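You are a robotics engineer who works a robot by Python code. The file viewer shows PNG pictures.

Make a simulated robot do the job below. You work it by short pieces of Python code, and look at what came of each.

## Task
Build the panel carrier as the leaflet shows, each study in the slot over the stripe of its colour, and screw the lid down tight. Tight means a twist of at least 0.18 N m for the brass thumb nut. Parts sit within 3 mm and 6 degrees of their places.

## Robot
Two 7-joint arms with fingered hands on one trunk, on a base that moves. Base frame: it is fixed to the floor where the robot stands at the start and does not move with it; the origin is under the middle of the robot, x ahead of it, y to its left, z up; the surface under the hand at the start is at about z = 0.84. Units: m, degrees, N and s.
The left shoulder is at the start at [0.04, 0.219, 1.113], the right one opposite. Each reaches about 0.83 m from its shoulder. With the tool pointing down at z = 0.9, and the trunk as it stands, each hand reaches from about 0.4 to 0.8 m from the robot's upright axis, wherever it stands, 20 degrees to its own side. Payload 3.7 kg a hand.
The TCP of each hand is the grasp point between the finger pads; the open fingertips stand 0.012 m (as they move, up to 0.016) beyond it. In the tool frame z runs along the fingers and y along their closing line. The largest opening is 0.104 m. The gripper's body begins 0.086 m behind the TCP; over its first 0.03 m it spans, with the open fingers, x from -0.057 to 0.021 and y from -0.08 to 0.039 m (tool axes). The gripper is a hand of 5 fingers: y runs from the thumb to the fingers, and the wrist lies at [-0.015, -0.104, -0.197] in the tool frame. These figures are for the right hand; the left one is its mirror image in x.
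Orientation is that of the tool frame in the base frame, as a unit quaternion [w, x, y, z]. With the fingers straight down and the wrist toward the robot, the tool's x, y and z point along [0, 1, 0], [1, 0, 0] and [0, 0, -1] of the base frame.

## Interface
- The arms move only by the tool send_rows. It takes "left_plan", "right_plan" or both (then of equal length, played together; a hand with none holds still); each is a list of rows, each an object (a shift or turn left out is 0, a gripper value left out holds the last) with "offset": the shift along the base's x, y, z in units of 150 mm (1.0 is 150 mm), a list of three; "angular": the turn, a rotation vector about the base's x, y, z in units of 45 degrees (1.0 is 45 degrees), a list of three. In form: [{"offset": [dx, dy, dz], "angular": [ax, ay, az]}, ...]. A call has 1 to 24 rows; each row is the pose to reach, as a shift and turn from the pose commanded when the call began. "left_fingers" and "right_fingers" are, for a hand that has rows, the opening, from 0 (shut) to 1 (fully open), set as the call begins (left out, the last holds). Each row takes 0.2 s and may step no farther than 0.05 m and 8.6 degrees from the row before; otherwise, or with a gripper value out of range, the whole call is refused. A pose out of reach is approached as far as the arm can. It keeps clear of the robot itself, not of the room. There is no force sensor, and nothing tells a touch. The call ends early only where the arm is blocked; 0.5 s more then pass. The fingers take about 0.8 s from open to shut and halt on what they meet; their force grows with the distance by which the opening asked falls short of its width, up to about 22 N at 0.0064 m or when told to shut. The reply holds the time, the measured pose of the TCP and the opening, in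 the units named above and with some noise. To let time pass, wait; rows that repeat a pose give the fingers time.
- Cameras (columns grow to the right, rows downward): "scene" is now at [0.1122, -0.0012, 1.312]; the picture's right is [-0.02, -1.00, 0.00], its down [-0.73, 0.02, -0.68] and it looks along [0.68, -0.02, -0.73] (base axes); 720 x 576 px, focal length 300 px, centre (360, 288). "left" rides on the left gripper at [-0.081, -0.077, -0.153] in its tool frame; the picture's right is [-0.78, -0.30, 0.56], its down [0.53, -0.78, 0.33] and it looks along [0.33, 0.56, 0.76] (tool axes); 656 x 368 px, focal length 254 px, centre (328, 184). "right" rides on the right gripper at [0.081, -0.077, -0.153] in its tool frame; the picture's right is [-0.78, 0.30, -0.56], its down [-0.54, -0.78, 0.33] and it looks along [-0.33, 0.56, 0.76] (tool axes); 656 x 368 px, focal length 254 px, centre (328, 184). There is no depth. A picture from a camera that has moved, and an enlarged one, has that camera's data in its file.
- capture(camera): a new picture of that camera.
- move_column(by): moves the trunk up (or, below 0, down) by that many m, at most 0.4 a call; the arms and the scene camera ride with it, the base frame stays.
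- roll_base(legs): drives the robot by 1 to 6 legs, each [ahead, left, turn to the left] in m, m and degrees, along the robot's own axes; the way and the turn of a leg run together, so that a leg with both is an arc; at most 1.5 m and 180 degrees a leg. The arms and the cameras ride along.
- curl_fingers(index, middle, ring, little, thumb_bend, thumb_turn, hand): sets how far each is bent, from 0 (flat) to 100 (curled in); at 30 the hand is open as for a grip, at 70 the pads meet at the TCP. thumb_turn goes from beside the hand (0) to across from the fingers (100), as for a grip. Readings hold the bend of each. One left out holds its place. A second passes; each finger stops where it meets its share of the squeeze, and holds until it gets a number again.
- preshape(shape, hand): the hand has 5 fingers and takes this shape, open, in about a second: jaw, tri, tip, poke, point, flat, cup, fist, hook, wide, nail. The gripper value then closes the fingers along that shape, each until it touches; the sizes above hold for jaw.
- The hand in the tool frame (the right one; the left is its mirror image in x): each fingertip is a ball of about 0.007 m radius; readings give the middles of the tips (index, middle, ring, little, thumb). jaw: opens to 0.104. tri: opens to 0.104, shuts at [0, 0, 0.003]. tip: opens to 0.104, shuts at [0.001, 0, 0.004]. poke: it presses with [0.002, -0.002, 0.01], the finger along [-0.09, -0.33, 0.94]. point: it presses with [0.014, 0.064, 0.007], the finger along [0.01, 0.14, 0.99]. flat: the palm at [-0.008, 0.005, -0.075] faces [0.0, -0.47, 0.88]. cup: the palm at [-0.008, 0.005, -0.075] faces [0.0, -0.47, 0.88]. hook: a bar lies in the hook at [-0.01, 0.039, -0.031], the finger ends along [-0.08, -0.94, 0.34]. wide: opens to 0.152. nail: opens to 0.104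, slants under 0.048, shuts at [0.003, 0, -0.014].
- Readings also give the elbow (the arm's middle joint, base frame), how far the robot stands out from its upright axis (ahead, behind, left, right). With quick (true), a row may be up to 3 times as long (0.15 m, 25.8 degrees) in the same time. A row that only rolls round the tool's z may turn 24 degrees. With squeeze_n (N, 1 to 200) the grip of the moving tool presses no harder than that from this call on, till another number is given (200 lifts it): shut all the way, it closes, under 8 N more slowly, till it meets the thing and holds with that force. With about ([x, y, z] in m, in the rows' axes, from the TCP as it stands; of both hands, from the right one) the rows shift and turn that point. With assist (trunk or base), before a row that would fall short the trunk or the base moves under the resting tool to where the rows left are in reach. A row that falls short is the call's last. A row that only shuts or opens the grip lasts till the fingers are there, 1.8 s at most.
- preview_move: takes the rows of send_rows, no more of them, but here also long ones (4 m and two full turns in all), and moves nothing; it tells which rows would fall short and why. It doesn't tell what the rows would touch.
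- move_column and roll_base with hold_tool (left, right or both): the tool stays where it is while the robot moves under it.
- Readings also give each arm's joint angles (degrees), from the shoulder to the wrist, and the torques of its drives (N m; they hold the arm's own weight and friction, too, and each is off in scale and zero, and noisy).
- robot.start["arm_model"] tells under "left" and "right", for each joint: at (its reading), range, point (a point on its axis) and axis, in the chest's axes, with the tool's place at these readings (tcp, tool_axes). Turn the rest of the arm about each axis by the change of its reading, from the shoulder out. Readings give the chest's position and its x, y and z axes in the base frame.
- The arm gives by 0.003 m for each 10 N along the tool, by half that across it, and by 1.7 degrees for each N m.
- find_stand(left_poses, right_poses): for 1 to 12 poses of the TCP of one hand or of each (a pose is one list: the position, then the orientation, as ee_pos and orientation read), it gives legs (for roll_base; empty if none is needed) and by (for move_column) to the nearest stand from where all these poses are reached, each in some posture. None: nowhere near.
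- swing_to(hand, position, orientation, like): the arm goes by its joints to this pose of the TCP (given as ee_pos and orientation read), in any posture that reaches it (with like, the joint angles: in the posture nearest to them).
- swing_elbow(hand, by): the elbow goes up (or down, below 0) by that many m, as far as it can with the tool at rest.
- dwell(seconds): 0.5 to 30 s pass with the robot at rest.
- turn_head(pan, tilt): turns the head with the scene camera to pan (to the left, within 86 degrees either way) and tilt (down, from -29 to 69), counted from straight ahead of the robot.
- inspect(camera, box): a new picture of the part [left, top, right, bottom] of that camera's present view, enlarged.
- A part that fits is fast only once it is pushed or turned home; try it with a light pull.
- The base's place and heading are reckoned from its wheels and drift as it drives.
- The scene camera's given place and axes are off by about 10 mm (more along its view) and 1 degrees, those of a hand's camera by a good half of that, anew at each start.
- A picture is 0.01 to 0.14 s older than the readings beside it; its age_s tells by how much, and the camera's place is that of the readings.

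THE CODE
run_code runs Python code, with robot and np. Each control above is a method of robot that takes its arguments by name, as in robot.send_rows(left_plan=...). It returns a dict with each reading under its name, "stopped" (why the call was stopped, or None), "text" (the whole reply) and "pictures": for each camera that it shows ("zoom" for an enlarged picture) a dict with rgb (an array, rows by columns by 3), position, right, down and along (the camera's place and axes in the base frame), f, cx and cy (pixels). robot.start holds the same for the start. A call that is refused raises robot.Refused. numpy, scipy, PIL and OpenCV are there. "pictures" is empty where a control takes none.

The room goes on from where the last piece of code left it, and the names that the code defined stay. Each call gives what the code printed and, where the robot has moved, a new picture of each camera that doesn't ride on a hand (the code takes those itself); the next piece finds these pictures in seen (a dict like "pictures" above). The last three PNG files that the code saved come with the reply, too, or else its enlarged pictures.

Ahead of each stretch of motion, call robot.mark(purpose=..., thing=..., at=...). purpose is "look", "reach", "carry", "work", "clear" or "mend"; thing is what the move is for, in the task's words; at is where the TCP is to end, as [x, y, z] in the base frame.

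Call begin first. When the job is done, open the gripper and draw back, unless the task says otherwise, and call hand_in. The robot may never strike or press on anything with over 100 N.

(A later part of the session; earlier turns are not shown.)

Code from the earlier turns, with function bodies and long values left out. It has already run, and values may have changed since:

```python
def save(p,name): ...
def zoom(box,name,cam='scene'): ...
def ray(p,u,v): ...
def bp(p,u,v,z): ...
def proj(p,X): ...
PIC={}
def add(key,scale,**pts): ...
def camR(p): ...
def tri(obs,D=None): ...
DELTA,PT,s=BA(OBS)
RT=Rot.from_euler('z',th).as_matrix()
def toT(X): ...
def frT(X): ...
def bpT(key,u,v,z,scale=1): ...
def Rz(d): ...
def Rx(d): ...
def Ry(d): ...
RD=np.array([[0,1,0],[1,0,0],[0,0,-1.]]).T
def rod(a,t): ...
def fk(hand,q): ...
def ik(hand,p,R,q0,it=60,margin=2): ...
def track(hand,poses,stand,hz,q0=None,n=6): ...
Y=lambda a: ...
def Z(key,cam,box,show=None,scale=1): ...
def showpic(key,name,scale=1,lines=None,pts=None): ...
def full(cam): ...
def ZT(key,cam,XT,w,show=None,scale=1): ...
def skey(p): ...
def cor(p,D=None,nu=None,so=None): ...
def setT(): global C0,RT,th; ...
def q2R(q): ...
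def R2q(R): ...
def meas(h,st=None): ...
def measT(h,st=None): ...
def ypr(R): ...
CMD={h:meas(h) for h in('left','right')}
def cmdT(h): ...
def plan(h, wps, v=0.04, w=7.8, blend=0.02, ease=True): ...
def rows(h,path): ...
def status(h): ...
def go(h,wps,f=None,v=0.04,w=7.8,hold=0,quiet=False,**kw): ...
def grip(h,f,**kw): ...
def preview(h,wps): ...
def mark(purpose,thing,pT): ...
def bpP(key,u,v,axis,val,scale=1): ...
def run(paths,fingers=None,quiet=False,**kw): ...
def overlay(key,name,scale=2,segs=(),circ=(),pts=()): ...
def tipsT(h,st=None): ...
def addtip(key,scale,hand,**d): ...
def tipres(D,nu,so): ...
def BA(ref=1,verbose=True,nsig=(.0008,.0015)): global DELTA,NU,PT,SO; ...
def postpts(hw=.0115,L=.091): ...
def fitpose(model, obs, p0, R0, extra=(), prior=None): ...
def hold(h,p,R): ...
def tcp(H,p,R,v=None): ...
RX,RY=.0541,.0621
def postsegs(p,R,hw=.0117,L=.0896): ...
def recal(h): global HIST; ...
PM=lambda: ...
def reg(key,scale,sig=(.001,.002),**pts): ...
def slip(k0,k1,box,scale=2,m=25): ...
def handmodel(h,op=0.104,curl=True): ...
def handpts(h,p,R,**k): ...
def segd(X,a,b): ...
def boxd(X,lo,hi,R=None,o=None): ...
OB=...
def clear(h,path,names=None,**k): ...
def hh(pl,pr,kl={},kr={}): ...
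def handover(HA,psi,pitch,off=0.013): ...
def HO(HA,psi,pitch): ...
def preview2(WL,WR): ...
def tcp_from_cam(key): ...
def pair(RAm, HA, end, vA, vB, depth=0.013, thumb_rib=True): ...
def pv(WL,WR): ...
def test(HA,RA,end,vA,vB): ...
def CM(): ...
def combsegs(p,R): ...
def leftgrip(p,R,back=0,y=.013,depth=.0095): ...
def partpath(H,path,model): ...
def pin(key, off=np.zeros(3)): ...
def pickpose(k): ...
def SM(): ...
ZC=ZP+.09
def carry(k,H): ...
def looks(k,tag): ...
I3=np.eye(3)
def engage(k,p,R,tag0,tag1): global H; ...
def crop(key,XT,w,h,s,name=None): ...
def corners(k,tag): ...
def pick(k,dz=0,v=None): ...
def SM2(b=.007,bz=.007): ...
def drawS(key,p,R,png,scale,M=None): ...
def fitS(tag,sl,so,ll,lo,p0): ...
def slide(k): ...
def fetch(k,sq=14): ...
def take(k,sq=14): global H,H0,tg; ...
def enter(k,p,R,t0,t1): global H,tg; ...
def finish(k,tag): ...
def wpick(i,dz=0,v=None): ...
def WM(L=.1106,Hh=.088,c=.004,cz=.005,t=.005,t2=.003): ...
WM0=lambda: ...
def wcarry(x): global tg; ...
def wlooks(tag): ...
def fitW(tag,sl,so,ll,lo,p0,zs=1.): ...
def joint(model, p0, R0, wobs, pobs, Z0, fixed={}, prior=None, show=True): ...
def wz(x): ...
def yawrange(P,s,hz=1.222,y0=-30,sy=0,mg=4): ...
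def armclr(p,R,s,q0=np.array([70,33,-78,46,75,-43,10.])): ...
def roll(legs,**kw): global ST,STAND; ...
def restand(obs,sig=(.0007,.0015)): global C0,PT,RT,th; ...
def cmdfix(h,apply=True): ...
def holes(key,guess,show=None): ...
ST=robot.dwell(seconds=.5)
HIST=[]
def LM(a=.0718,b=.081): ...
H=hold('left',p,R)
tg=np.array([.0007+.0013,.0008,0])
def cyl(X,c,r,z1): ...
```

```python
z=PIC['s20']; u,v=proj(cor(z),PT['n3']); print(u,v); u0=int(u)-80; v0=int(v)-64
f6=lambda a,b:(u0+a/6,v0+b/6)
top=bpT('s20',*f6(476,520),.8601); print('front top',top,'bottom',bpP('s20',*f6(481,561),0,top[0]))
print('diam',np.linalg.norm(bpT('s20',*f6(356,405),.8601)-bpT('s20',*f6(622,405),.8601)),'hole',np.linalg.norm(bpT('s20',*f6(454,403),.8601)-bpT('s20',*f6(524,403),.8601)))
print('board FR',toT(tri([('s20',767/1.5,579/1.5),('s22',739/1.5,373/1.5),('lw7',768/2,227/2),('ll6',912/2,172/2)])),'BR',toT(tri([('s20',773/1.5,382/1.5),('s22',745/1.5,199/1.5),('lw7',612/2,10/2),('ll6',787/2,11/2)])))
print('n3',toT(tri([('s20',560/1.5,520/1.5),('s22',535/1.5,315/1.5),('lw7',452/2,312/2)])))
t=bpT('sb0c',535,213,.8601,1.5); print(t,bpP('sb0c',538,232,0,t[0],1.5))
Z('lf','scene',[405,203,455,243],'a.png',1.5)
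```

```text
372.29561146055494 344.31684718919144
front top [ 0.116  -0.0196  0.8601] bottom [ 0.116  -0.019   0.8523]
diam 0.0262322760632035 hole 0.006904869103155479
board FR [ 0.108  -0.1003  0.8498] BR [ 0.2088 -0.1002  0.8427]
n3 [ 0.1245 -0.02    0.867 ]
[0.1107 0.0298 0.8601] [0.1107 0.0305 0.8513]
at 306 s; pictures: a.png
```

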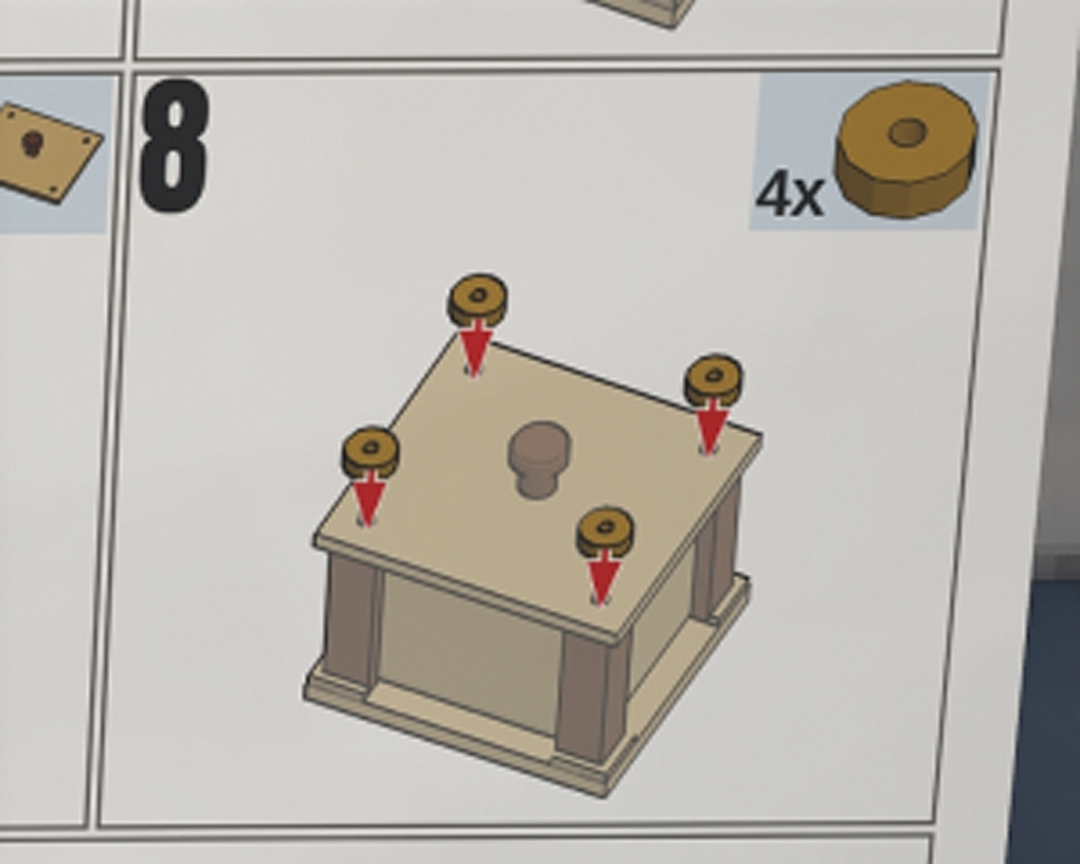

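```python
ZN=.8601; NT=.009; NR=.0131; ZLID=.9524; ZRT=.9668
print([(h[1]@RT*1000).round(1) for h in HIST if h[0]=='left'])
TL=Ry(-1.2)   # tips level: thumb side a little lower
def YN(yw): return Rz(yw)@TL@RD
print((YN(0)@np.array([0,.017,.0037]))[2],(YN(0)@np.array([0,-.019,.0027]))[2])
P=toT(PT['n4']); c,_=cmdT('left')
W=[(c+[0,0,.035],None,.02),([.07,-.04,1.015],YN(-55)),([P[0],P[1],.975],YN(-92)),([P[0],P[1],.882],YN(-92),.03)]
print(pv(W+[([P[0],P[1],.86],None)],None)); OB['nuts']=lambda X: np.min([cyl(X,toT(PT[m]),.013,.861) for m in('n1','n2','n3')],0)
clear('left',plan('left',W)[3:],names=['mrod','box','knob','rods','nuts','pegs','leaf'],op=.034)
```

```text
[array([ 0.9, -1. , -1.2]), array([ 0.6, -0.7, -0.9]), array([ 0.3,  0.1, -0.1]), array([-0.1, -0.9,  1.4])]
-0.0033431673908398602 -0.0030973138231658653
every row is in reach
{'mrod': (54, 14), 'box': (36, 8), 'knob': (19, 0), 'rods': (36, 3), 'nuts': (10, 14), 'pegs': (27, 14), 'leaf': (82, 14)} of 15
at 306 s; pictures: scene
```

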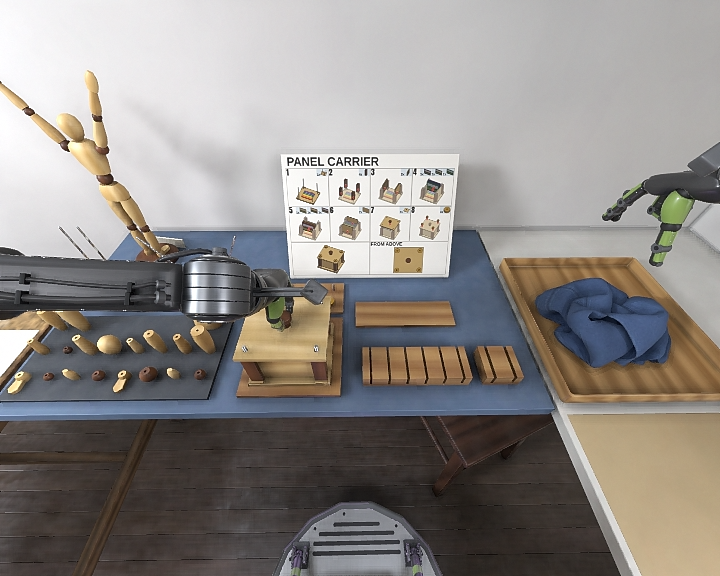

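```python
mark('clear','lid',c+[0,0,.035]); grip('left',.325,squeeze_n=14)
mark('reach','brass thumb nut',[P[0],P[1],.861]); go('left',W); print(ST['left_fingertips'],toT(ST['left_elbow']))
Z('ln0','left',[230,160,430,272],'a.png',2); ZT('sn0','scene',[P[0],P[1],.88],90,'b.png',1.5); ZT('sc','scene',[0,0,.95],130,'c.png',1.5)
```

```text
left T [-0.001   0.0012  0.9772] ypr [-1.1 -0.8 -0.1] err mm [ 0.2 -1.4  0.4] deg [-0.41 -0.2   0.05] open 0.0336 q [94.2, 44.4, -106.2, 126.5, 45.4, -74.8, 91.0] t 307.5
left T [ 0.1361 -0.0655  0.8806] ypr [-92.   -1.2  -0.5] err mm [-0.7 -0.6 -1.4] deg [0.01 0.49 0.02] open 0.0338 q [75.0, 15.6, -88.3, 42.5, 120.2, -65.0, -77.2] t 311.9
[[-0.0089, 0.0236, 0.0035], [0.0086, 0.0243, 0.0039], [0.0248, -0.0066, -0.0559], [0.036, -0.0085, -0.0615], [0.0001, -0.0254, 0.0031]] [-0.1098  0.1592  1.1435]
at 312 s; pictures: scene, a.png, b.png, c.png
```

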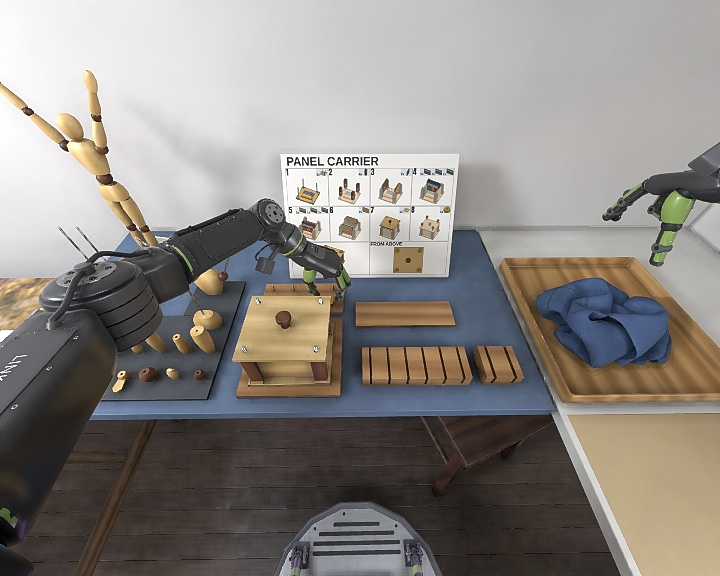

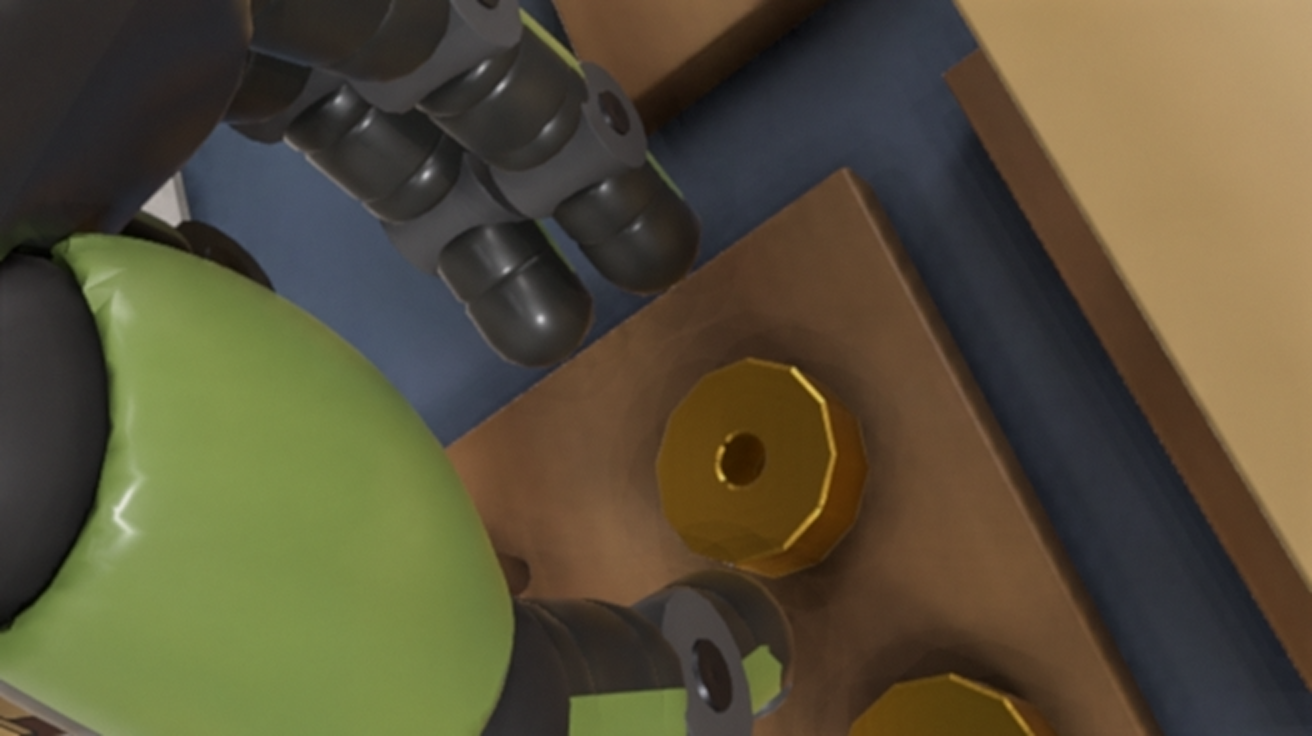

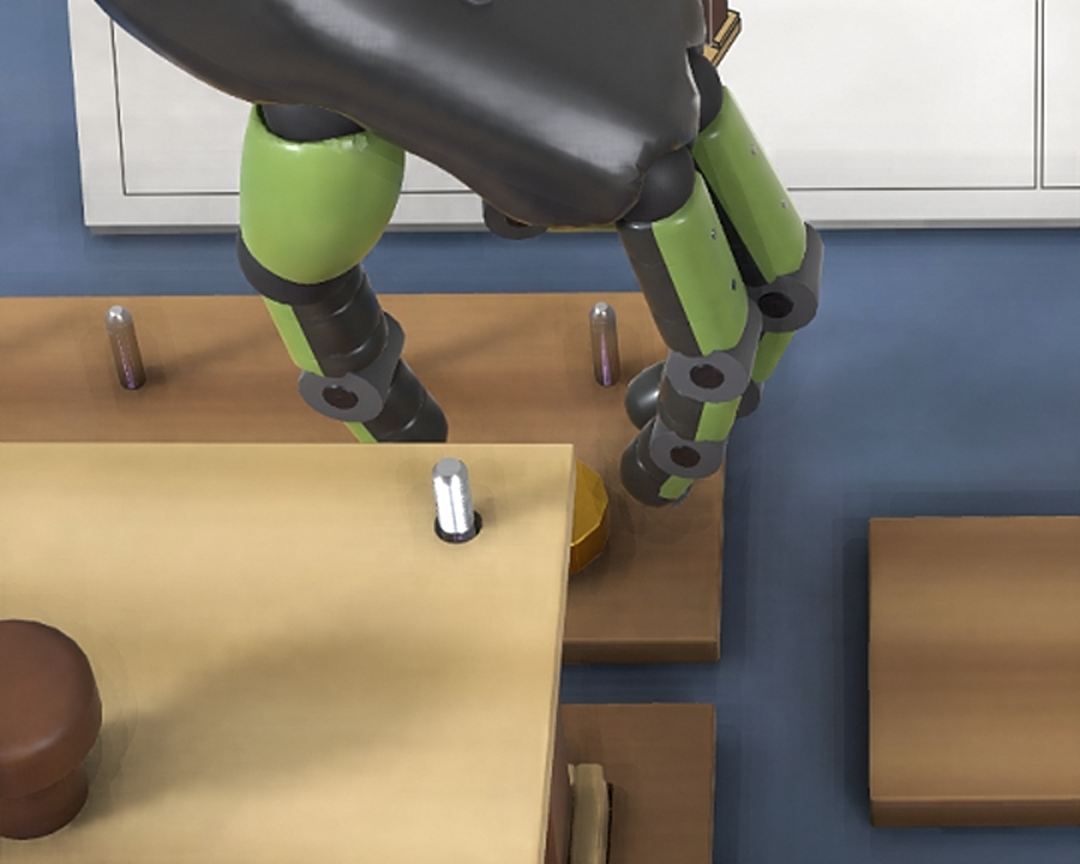

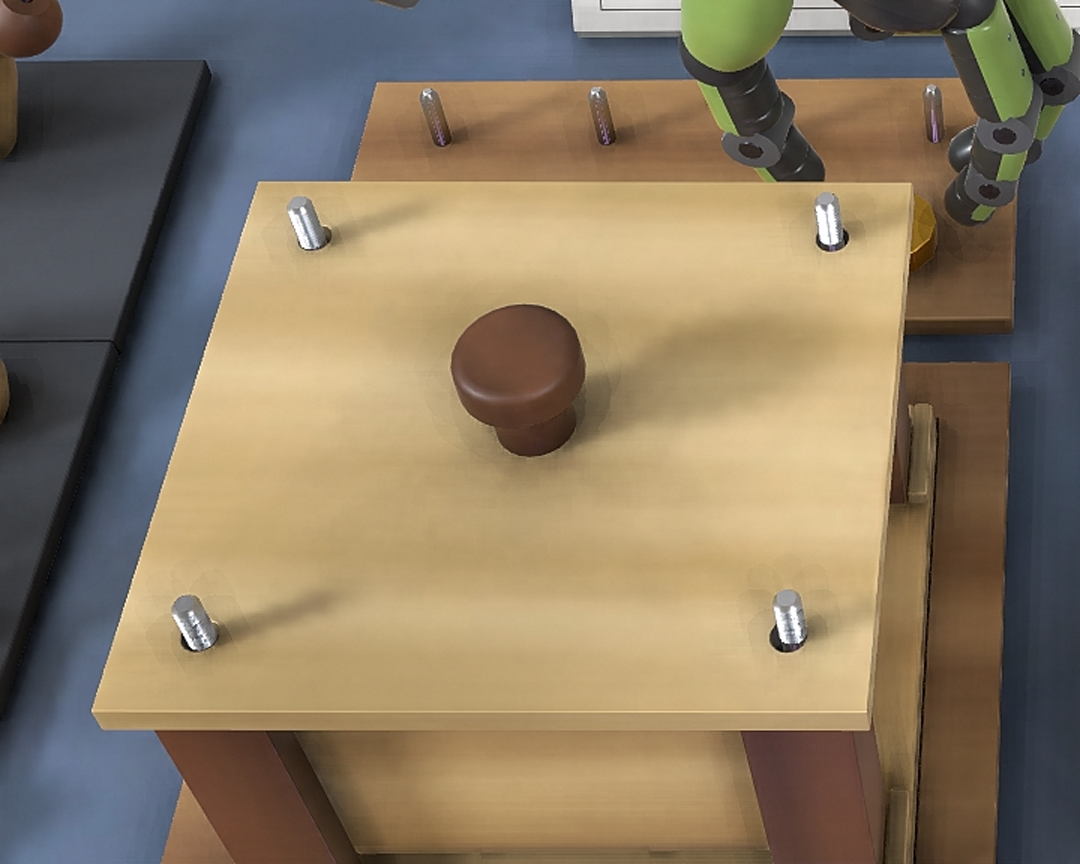

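```python
print('unpinned',bpT('ln0',741,460,ZN,2)); pin('ln0')
Pn=bpT('ln0',741,460,ZN,2); print(Pn,P)
t=bpT('ln0',835,455,ZN,2); print('r',np.linalg.norm(t-Pn),'bottom',bpP('ln0',868,465,0,t[0],2),t)
print('board corner',bpT('ln0',845,167,.851,2), toT(PT['nbFR']))
reg('sc',1.5,nbFR=(1014,319),jBR=(1010,362),tBR=(826,199),tBL=(300,203),tFL=(185,603),tFR=(787,597))
print([bpT('sc',*uv,ZRT,1.5).round(4) for uv in[(185,603),(787,597),(300,203),(826,199)]])
print('lid corners',[bpT('sc',*uv,ZLID,1.5).round(4) for uv in[(92,711),(868,712),(258,181),(912,183)]])
def nutsegs(p,R=I3,ph=0):
    a=np.radians(np.arange(13)*30+ph); V=np.c_[NR*np.cos(a),NR*np.sin(a),0*a]
    return [(p+R@(V[i]+[0,0,dz]),p+R@(V[i+1]+[0,0,dz])) for i in range(12) for dz in(0,-NT)]
overlay('ln0','a.png',2,nutsegs(Pn),circ=[(cmdT('left')[0]+cmdT('left')[1]@np.array(t),.007) for t in ST['left_fingertips']])
```

```text
unpinned [ 0.1356 -0.0655  0.8601]
pin [ 1.9 -0.6 -0.5 -2.1 -6.7  4.5]
[ 0.1352 -0.0653  0.8601] [ 0.1368 -0.065   0.8601]
r 0.013239858080697647 bottom [ 0.1236 -0.0599  0.8508] [ 0.1236 -0.059   0.8601]
board corner [ 0.1084 -0.0979  0.851 ] [ 0.1091 -0.1001  0.849 ]
reg sc [ 0.3 -0.5  0.4 -0.2 -0.7 -0.2] res [-1.2 -0.   0.5  0.1  0.4  0.1 -1.1  0.7  0.1 -0.9  0.2 -0.1]
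[array([-0.0534,  0.0623,  0.9668]), array([-0.0533, -0.0621,  0.9668]), array([0.0548, 0.062 , 0.9668]), array([ 0.0548, -0.062 ,  0.9668])]
lid corners [array([-0.0701,  0.0814,  0.9524]), array([-0.0721, -0.079 ,  0.9524]), array([0.0742, 0.0801, 0.9524]), array([ 0.072 , -0.0805,  0.9524])]
at 312 s; pictures: a.png
```

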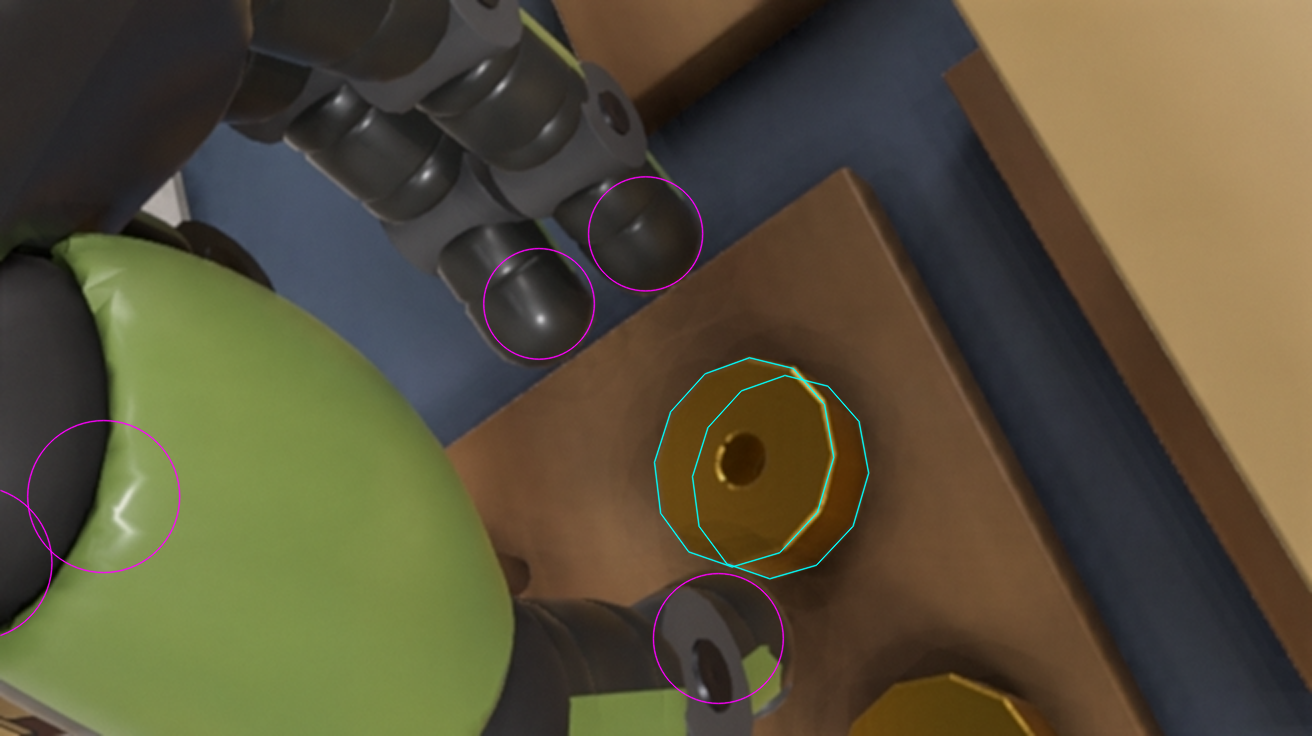

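```python
import inspect as _ins
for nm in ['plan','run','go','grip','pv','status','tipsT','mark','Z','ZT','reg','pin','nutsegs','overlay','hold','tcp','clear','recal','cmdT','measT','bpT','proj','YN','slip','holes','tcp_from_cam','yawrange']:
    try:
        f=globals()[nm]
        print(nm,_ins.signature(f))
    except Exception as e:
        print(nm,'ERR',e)
status('left')
print(tipsT('left'))
print({k:(np.round(v,3) if not isinstance(v,(str,dict,type(None))) else v) for k,v in ST.items() if k not in ('pictures','text')} if isinstance(ST,dict) else ST)
Z('m0','left',[0,0,656,368],'a.png',2)
```

```text
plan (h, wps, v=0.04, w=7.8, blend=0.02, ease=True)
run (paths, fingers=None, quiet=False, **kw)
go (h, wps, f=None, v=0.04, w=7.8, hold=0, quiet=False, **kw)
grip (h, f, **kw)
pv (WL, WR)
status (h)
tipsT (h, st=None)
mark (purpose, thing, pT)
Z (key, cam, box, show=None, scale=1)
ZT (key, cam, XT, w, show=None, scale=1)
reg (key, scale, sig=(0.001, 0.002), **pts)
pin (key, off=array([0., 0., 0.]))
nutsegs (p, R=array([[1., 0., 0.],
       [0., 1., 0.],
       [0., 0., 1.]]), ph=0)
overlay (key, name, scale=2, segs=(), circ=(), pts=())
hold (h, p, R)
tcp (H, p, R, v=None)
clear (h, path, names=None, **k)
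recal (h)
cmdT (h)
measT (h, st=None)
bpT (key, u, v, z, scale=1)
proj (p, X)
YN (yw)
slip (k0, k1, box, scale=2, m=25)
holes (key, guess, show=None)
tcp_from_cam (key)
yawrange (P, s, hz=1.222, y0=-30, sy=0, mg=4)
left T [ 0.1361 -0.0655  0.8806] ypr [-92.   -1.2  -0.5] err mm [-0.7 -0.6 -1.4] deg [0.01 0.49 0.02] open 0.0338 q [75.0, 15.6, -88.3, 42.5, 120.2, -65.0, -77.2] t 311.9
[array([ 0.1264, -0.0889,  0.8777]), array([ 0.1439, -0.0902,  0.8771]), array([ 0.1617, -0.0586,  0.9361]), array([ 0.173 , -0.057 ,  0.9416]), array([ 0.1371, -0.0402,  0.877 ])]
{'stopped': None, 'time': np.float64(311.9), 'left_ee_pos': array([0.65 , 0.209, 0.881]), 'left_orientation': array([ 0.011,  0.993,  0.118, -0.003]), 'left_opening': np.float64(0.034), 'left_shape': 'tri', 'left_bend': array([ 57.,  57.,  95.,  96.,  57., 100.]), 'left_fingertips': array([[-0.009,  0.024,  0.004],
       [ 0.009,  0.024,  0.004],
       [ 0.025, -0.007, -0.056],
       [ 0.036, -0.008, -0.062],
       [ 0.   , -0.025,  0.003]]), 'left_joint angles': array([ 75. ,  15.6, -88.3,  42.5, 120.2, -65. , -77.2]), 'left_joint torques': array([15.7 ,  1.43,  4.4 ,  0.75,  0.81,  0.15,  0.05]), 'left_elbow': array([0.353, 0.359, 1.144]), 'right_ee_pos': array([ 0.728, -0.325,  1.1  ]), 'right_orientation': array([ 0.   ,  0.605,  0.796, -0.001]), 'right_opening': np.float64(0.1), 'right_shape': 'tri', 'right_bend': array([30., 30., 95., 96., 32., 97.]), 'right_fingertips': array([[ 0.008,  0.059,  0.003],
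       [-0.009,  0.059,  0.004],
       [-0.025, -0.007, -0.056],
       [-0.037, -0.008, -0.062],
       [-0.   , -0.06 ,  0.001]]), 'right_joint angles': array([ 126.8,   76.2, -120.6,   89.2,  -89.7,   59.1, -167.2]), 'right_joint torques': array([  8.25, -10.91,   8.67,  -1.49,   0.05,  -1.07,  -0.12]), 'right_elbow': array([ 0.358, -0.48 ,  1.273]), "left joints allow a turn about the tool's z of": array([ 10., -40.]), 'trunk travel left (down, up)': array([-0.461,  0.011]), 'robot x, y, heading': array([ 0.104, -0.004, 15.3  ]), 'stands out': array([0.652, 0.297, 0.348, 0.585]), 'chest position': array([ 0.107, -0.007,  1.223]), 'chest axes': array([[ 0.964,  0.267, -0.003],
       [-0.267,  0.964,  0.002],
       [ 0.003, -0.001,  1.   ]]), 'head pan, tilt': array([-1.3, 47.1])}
at 312 s; pictures: a.png
```

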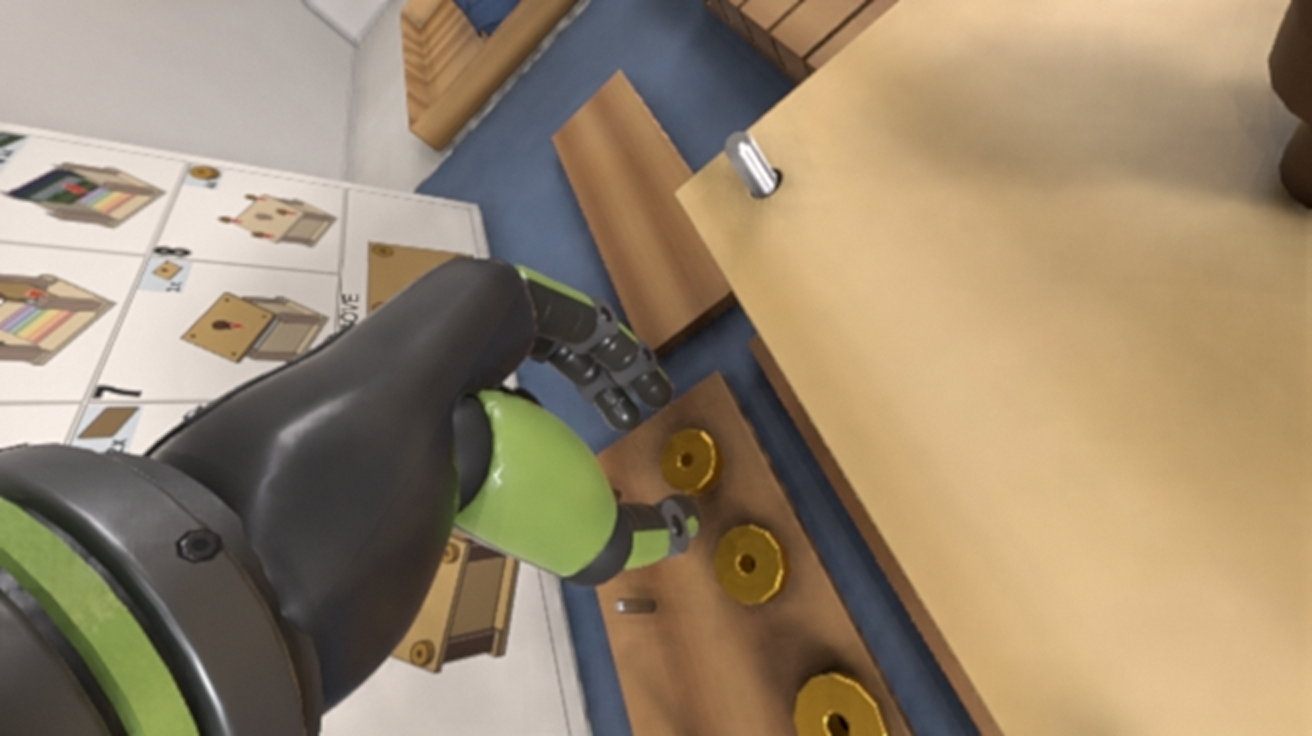

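```python
go('left',[((0.1364,-0.0648,0.8622),YN(-92),0.012)])
print(tipsT('left'))
Z('m1','left',[230,160,430,272],'a.png',2)
```

```text
left T [ 0.1364 -0.0635  0.8624] ypr [-92.   -1.2  -0.5] err mm [-0.   1.3  0.2] deg [0.01 0.49 0.02] open 0.0338 q [73.0, 14.4, -87.7, 39.5, 119.8, -64.7, -79.6] t 312.8
[array([ 0.1266, -0.0869,  0.8595]), array([ 0.1441, -0.0882,  0.8589]), array([ 0.1619, -0.0566,  0.9179]), array([ 0.1732, -0.055 ,  0.9234]), array([ 0.1373, -0.0382,  0.8588])]
at 313 s; pictures: scene, a.png
```

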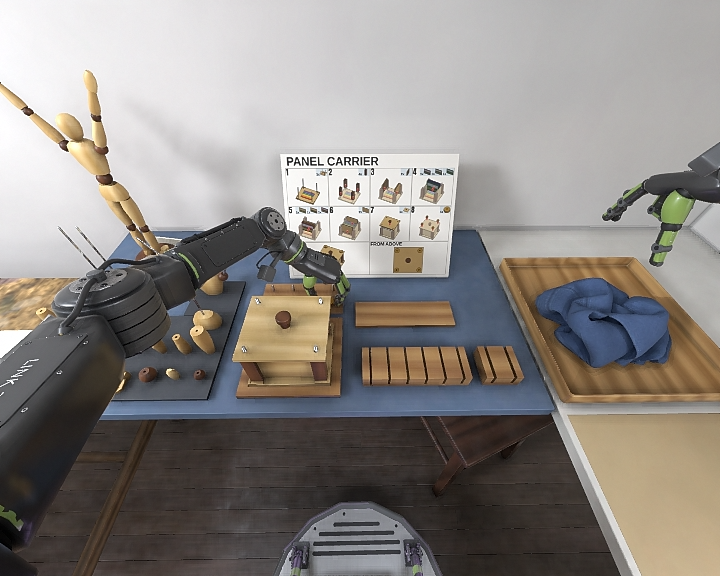

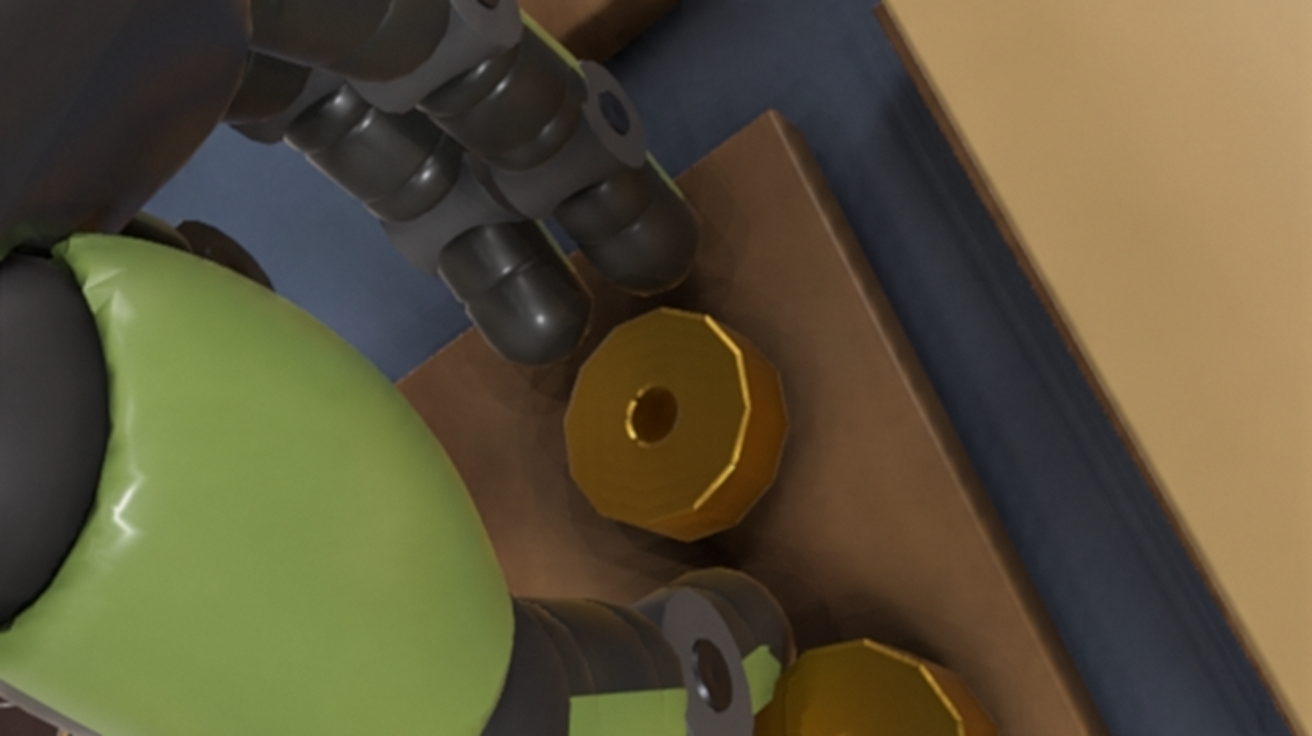

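```python
r=go('left',[((0.1360,-0.0655,0.8610),YN(-92),0.004)],f=0.12,hold=3,squeeze_n=14)
print(tipsT('left'), ST['left_fingertips'], ST['left_bend'])
Z('m2','left',[230,160,430,272],'a.png',2)
```

```text
left T [ 0.1354 -0.0652  0.8619] ypr [-92.   -1.2  -0.5] err mm [-0.6  0.3  0.9] deg [0.01 0.49 0.02] open 0.0197 q [72.8, 14.3, -87.7, 39.7, 119.7, -64.4, -79.5] t 314.1
[array([ 0.126 , -0.0822,  0.8585]), array([ 0.1425, -0.0803,  0.8593]), array([ 0.1618, -0.0569,  0.9229]), array([ 0.1724, -0.0583,  0.9285]), array([ 0.1349, -0.0481,  0.8587])] [[-0.0088, 0.0172, 0.0038], [0.0076, 0.0148, 0.0028], [0.0256, -0.0079, -0.0614], [0.0362, -0.0068, -0.0671], [-0.0011, -0.0172, 0.0028]] [63.0, 65.0, 99.0, 100.0, 63.0, 100.0]
at 314 s; pictures: scene, a.png
```

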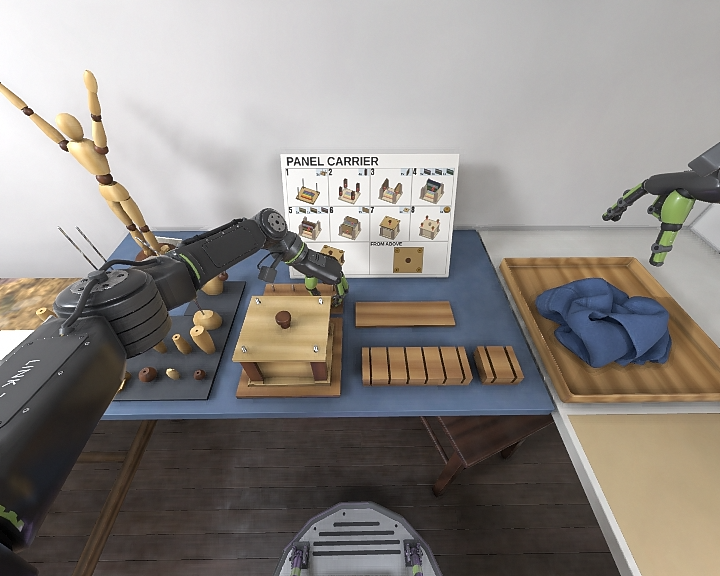

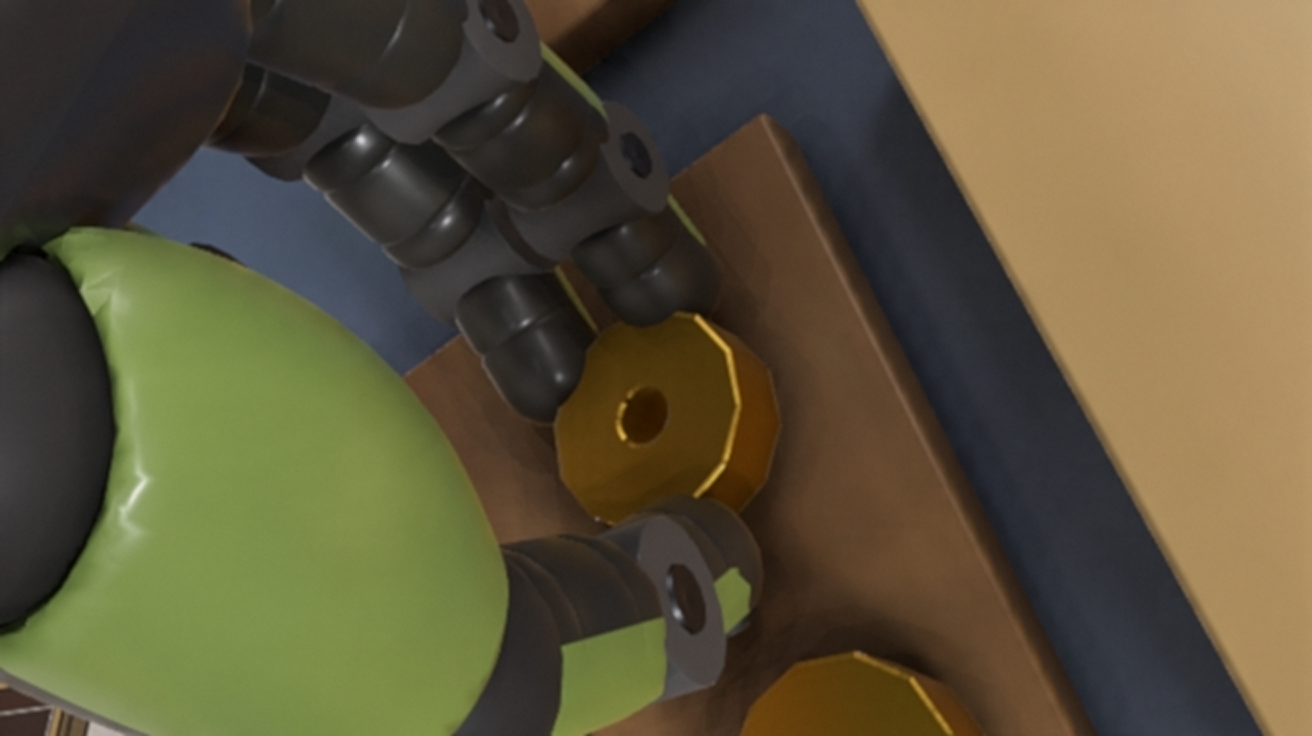

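```python
mark('carry','brass thumb nut',(0.0548,-0.062,0.967))
r=go('left',[((0.1360,-0.0655,0.880),YN(-92),0.008)])
print(ST['left_fingertips'], ST['left_bend'])
Z('m3','left',[230,160,430,272],'a.png',2)
```

```text
left T [ 0.1351 -0.0656  0.8811] ypr [-92.   -1.2  -0.5] err mm [-0.9 -0.1  1.1] deg [0.01 0.49 0.02] open 0.0184 q [74.5, 15.8, -87.3, 43.0, 118.9, -65.0, -76.7] t 315.3
[[-0.0076, 0.0173, 0.0041], [0.0087, 0.0151, 0.0028], [0.0253, -0.0046, -0.0655], [0.037, -0.0061, -0.0708], [-0.0011, -0.0172, 0.0028]] [62.0, 65.0, 100.0, 100.0, 63.0, 100.0]
at 315 s; pictures: scene, a.png
```

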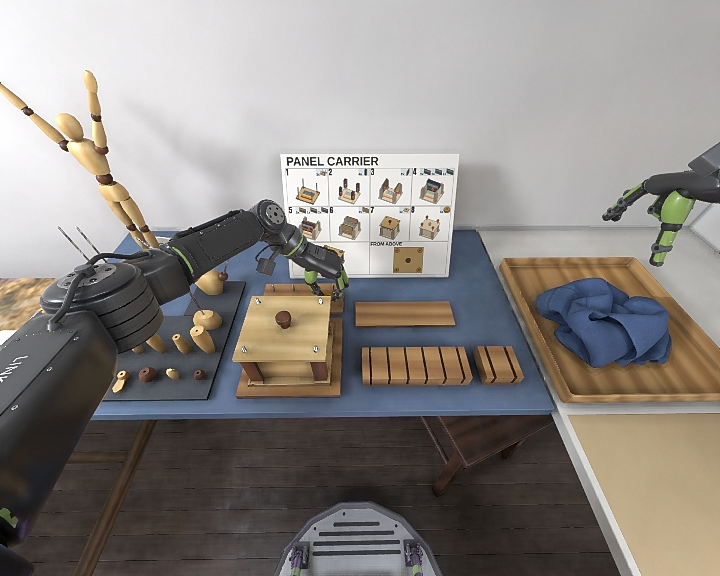

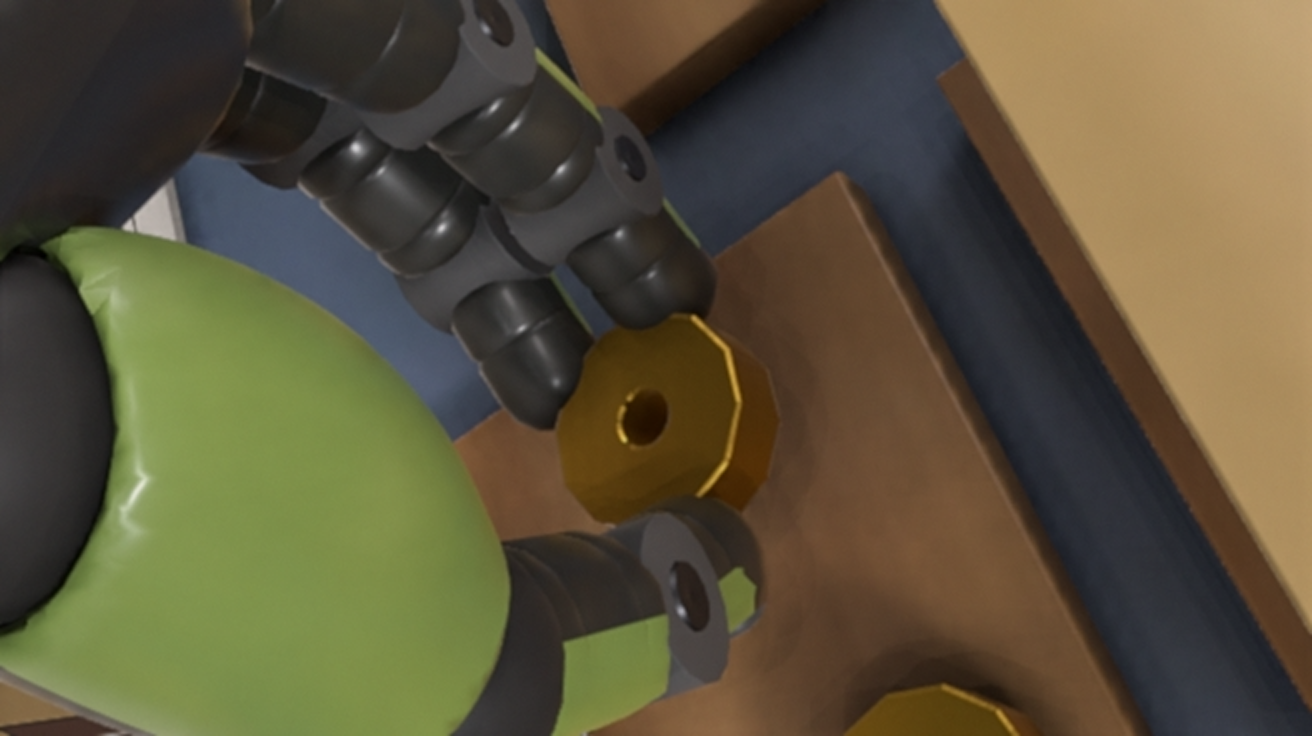

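```python
print(bpT('m2',643,415,0.8601,2), tcp_from_cam('m2'))
p2=tcp_from_cam('m2'); print(p2)
import inspect as _i
print(list(OB.keys()))
print(CMD['left'] if isinstance(CMD,dict) else CMD)
print(HIST['left'][-8:] if isinstance(HIST,dict) else HIST[-8:])
```

```text
[ 0.1341 -0.0669  0.8601] (array([ 0.136 , -0.066 ,  0.8603]), array([[ 0.9994, -0.0347, -0.0087],
       [-0.0349, -0.9992, -0.0194],
       [-0.0081,  0.0197, -0.9998]]))
(array([ 0.136 , -0.066 ,  0.8603]), array([[ 0.9994, -0.0347, -0.0087],
       [-0.0349, -0.9992, -0.0194],
       [-0.0081,  0.0197, -0.9998]]))
['mrod', 'leaf', 'rods', 'posts', 'studies', 'walls', 'mann', 'table', 'box', 'knob', 'tops', 'pegs', 'nuts']
(array([0.6498, 0.2086, 0.88  ]), array([[ 0.9723,  0.2338,  0.0049],
       [ 0.2339, -0.9721, -0.0204],
       [ 0.    ,  0.0209, -0.9998]]))
[('left', array([-0.0005, -0.0007, -0.0014]), array([-0.0022,  0.0083,  0.0004]), True), ('right', array([0.0014, 0.0003, 0.0002]), array([-0.0016,  0.0012,  0.0006]), False), ('left', array([-0.0004,  0.0012,  0.0002]), array([-0.0022,  0.0083,  0.0004]), True), ('right', array([ 0.0015,  0.0003, -0.    ]), array([-0.0016,  0.0012,  0.0006]), False), ('left', array([-0.0007,  0.0001,  0.0009]), array([-0.0022,  0.0083,  0.0004]), True), ('right', array([0.0015, 0.0003, 0.0001]), array([-0.0016,  0.0012,  0.0006]), False), ('left', array([-0.0009, -0.0003,  0.0011]), array([-0.0022,  0.0083,  0.0004]), True), ('right', array([0.0015, 0.0002, 0.0001]), array([-0.0016,  0.0012,  0.0006]), False)]
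at 315 s; pictures: none, as the robot has not moved
```

```python
ROD={'FL':(-0.0534,0.0623),'FR':(-0.0533,-0.0621),'BL':(0.0548,0.062),'BR':(0.0548,-0.062)}
x,y=ROD['BR']
for y0 in (60,90,110):
  for y1 in (-120,-150,-180):
    W=[((0.136,-0.0655,0.97),YN(-92)),((0.11,-0.064,1.0),YN(-60)),((x,y,1.0),YN(0)),((x,y,0.995),YN(y0))]+[((x,y,0.97),YN(a)) for a in range(y0,y1-1,-30)]
    print(y0,y1,pv(W,None)[:400])
```

```text
60 -120 every row is in reach
60 -150 every row is in reach
60 -180 every row is in reach
90 -120 left hand would fall short: row 4, 5, 6 (row 4: joint 6, 7 at its end (1 is at the shoulder); short by 0.001 m and 56.0 degrees; another posture of the arm reaches the la
90 -150 left hand would fall short: row 4, 5, 6 (row 4: joint 6, 7 at its end (1 is at the shoulder); short by 0.001 m and 56.0 degrees; another posture of the arm reaches the la
90 -180 left hand would fall short: row 4, 5, 6 (row 4: joint 6, 7 at its end (1 is at the shoulder); short by 0.001 m and 56.0 degrees; another posture of the arm reaches the la
110 -120 left hand would fall short: row 4, 5, 6 (row 4: joint 6, 7 at its end (1 is at the shoulder); short by 0.003 m and 34.0 degrees; another posture of the arm reaches the la
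110 -150 left hand would fall short: row 4, 5, 6 (row 4: joint 6, 7 at its end (1 is at the shoulder); short by 0.003 m and 34.0 degrees; another posture of the arm reaches the la
110 -180 left hand would fall short: row 4, 5, 6 (row 4: joint 6, 7 at its end (1 is at the shoulder); short by 0.003 m and 34.0 degrees; another posture of the arm reaches the la
at 315 s; pictures: scene
```

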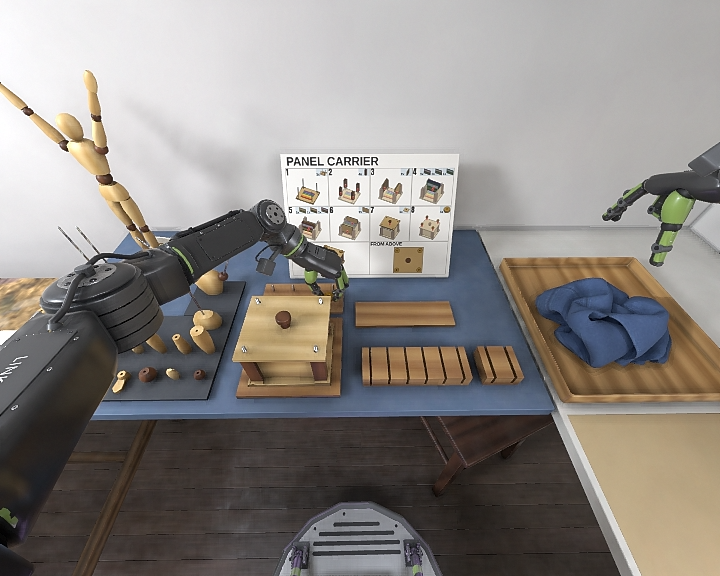

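```python
import copy
def pinm(key):
    # pin hand picture to a mean of measured and commanded pose
    c,Rc=cmdT('left'); p,R=measT('left'); pin(key,off=(c-p)*0.7)
# nut in the tool frame from the pick picture (camera pinned at the measured height)
p=PIC['m2']; C=cor(p); q,Rq=tcp_from_cam('m2')
ray=bpT('m2',643,415,0.8601,2)-toT(C['position']); ray/=np.linalg.norm(ray)
rt=Rq.T@ray; ct=Rq.T@(toT(C['position'])-q)
print('cam in tool',ct,'ray',rt)
for zt in (0.0,0.001,0.002): print(zt,(ct+rt*(zt-ct[2])/rt[2])*1000)
W=[((0.136,-0.0655,0.965),YN(-92),0.03),((0.115,-0.064,0.998),YN(-60),0.03),((x,y,1.0),YN(20)),((x,y,0.998),YN(55))]
path=plan('left',W); print(len(path)); clear('left',path,names=['mrod','leaf','rods','box','knob','tops','mann'],op=0.02)
path2=[(frT((x,y,0.9635)),RT@YN(a)) for a in range(60,-181,-10)]
clear('left',path2,names=['mrod','leaf','box','knob','mann'],op=0.04)
print(pv(W,None))
```

```text
cam in tool [-0.081  -0.0841 -0.1551] ray [0.4082 0.4381 0.8009]
0.0 [-1.9751  0.7597  0.    ]
0.001 [-1.4655  1.3068  1.    ]
0.002 [-0.9559  1.8539  2.    ]
23
{'mrod': (62, 0), 'leaf': (90, 0), 'rods': (18, 14), 'box': (32, 22), 'knob': (50, 22), 'tops': (17, 22), 'mann': (152, 0)} of 23
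{'mrod': (114, 23), 'leaf': (176, 23), 'box': (-3, 2), 'knob': (21, 11), 'mann': (179, 15)} of 25
every row is in reach
at 315 s; pictures: scene
```

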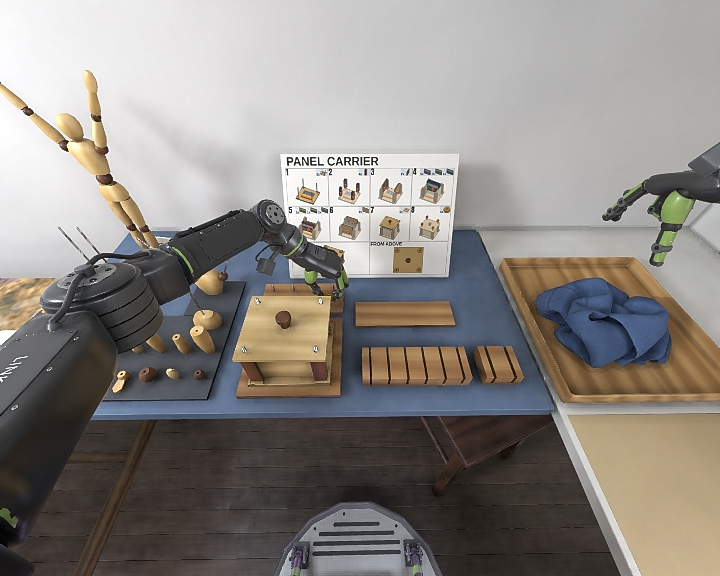

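```python
NO=np.array([-0.0013,0.0014,0.0013])   # nut top centre in the tool frame
def over(xy,z,yw,v=None,no=None):
    no=NO if no is None else no
    R=YN(yw); d=R@no; w=((xy[0]-d[0],xy[1]-d[1],z),R)
    return w if v is None else w+(v,)
W=[((0.136,-0.0655,0.965),YN(-92),0.03),((0.115,-0.064,0.998),YN(-60),0.03),over(ROD['BR'],1.0,20),over(ROD['BR'],0.994,55)]
go('left',W)
print(ST['left_fingertips'], ST["left joints allow a turn about the tool's z of"])
Z('m4','left',[230,160,430,272],'a.png',2)
Z('m4f','left',[0,0,656,368],'b.png',2)
ZT('m4s','scene',(0.0548,-0.062,0.975),120,'c.png',1.5)
```

```text
left T [ 0.0527 -0.0631  0.9934] ypr [55.  -1.3 -0. ] err mm [-0.2 -0.7 -0.6] deg [ 0.06 -0.06  0.02] open 0.0179 q [98.4, 11.0, -107.0, 92.9, 70.9, -101.9, 135.7] t 320.3
[[-0.0091, 0.0165, 0.0036], [0.0102, 0.0145, 0.0036], [0.0254, -0.0037, -0.0642], [0.037, -0.0061, -0.0708], [-0.0011, -0.0172, 0.0028]] [270.0, -60.0]
at 320 s; pictures: scene, a.png, b.png, c.png
```

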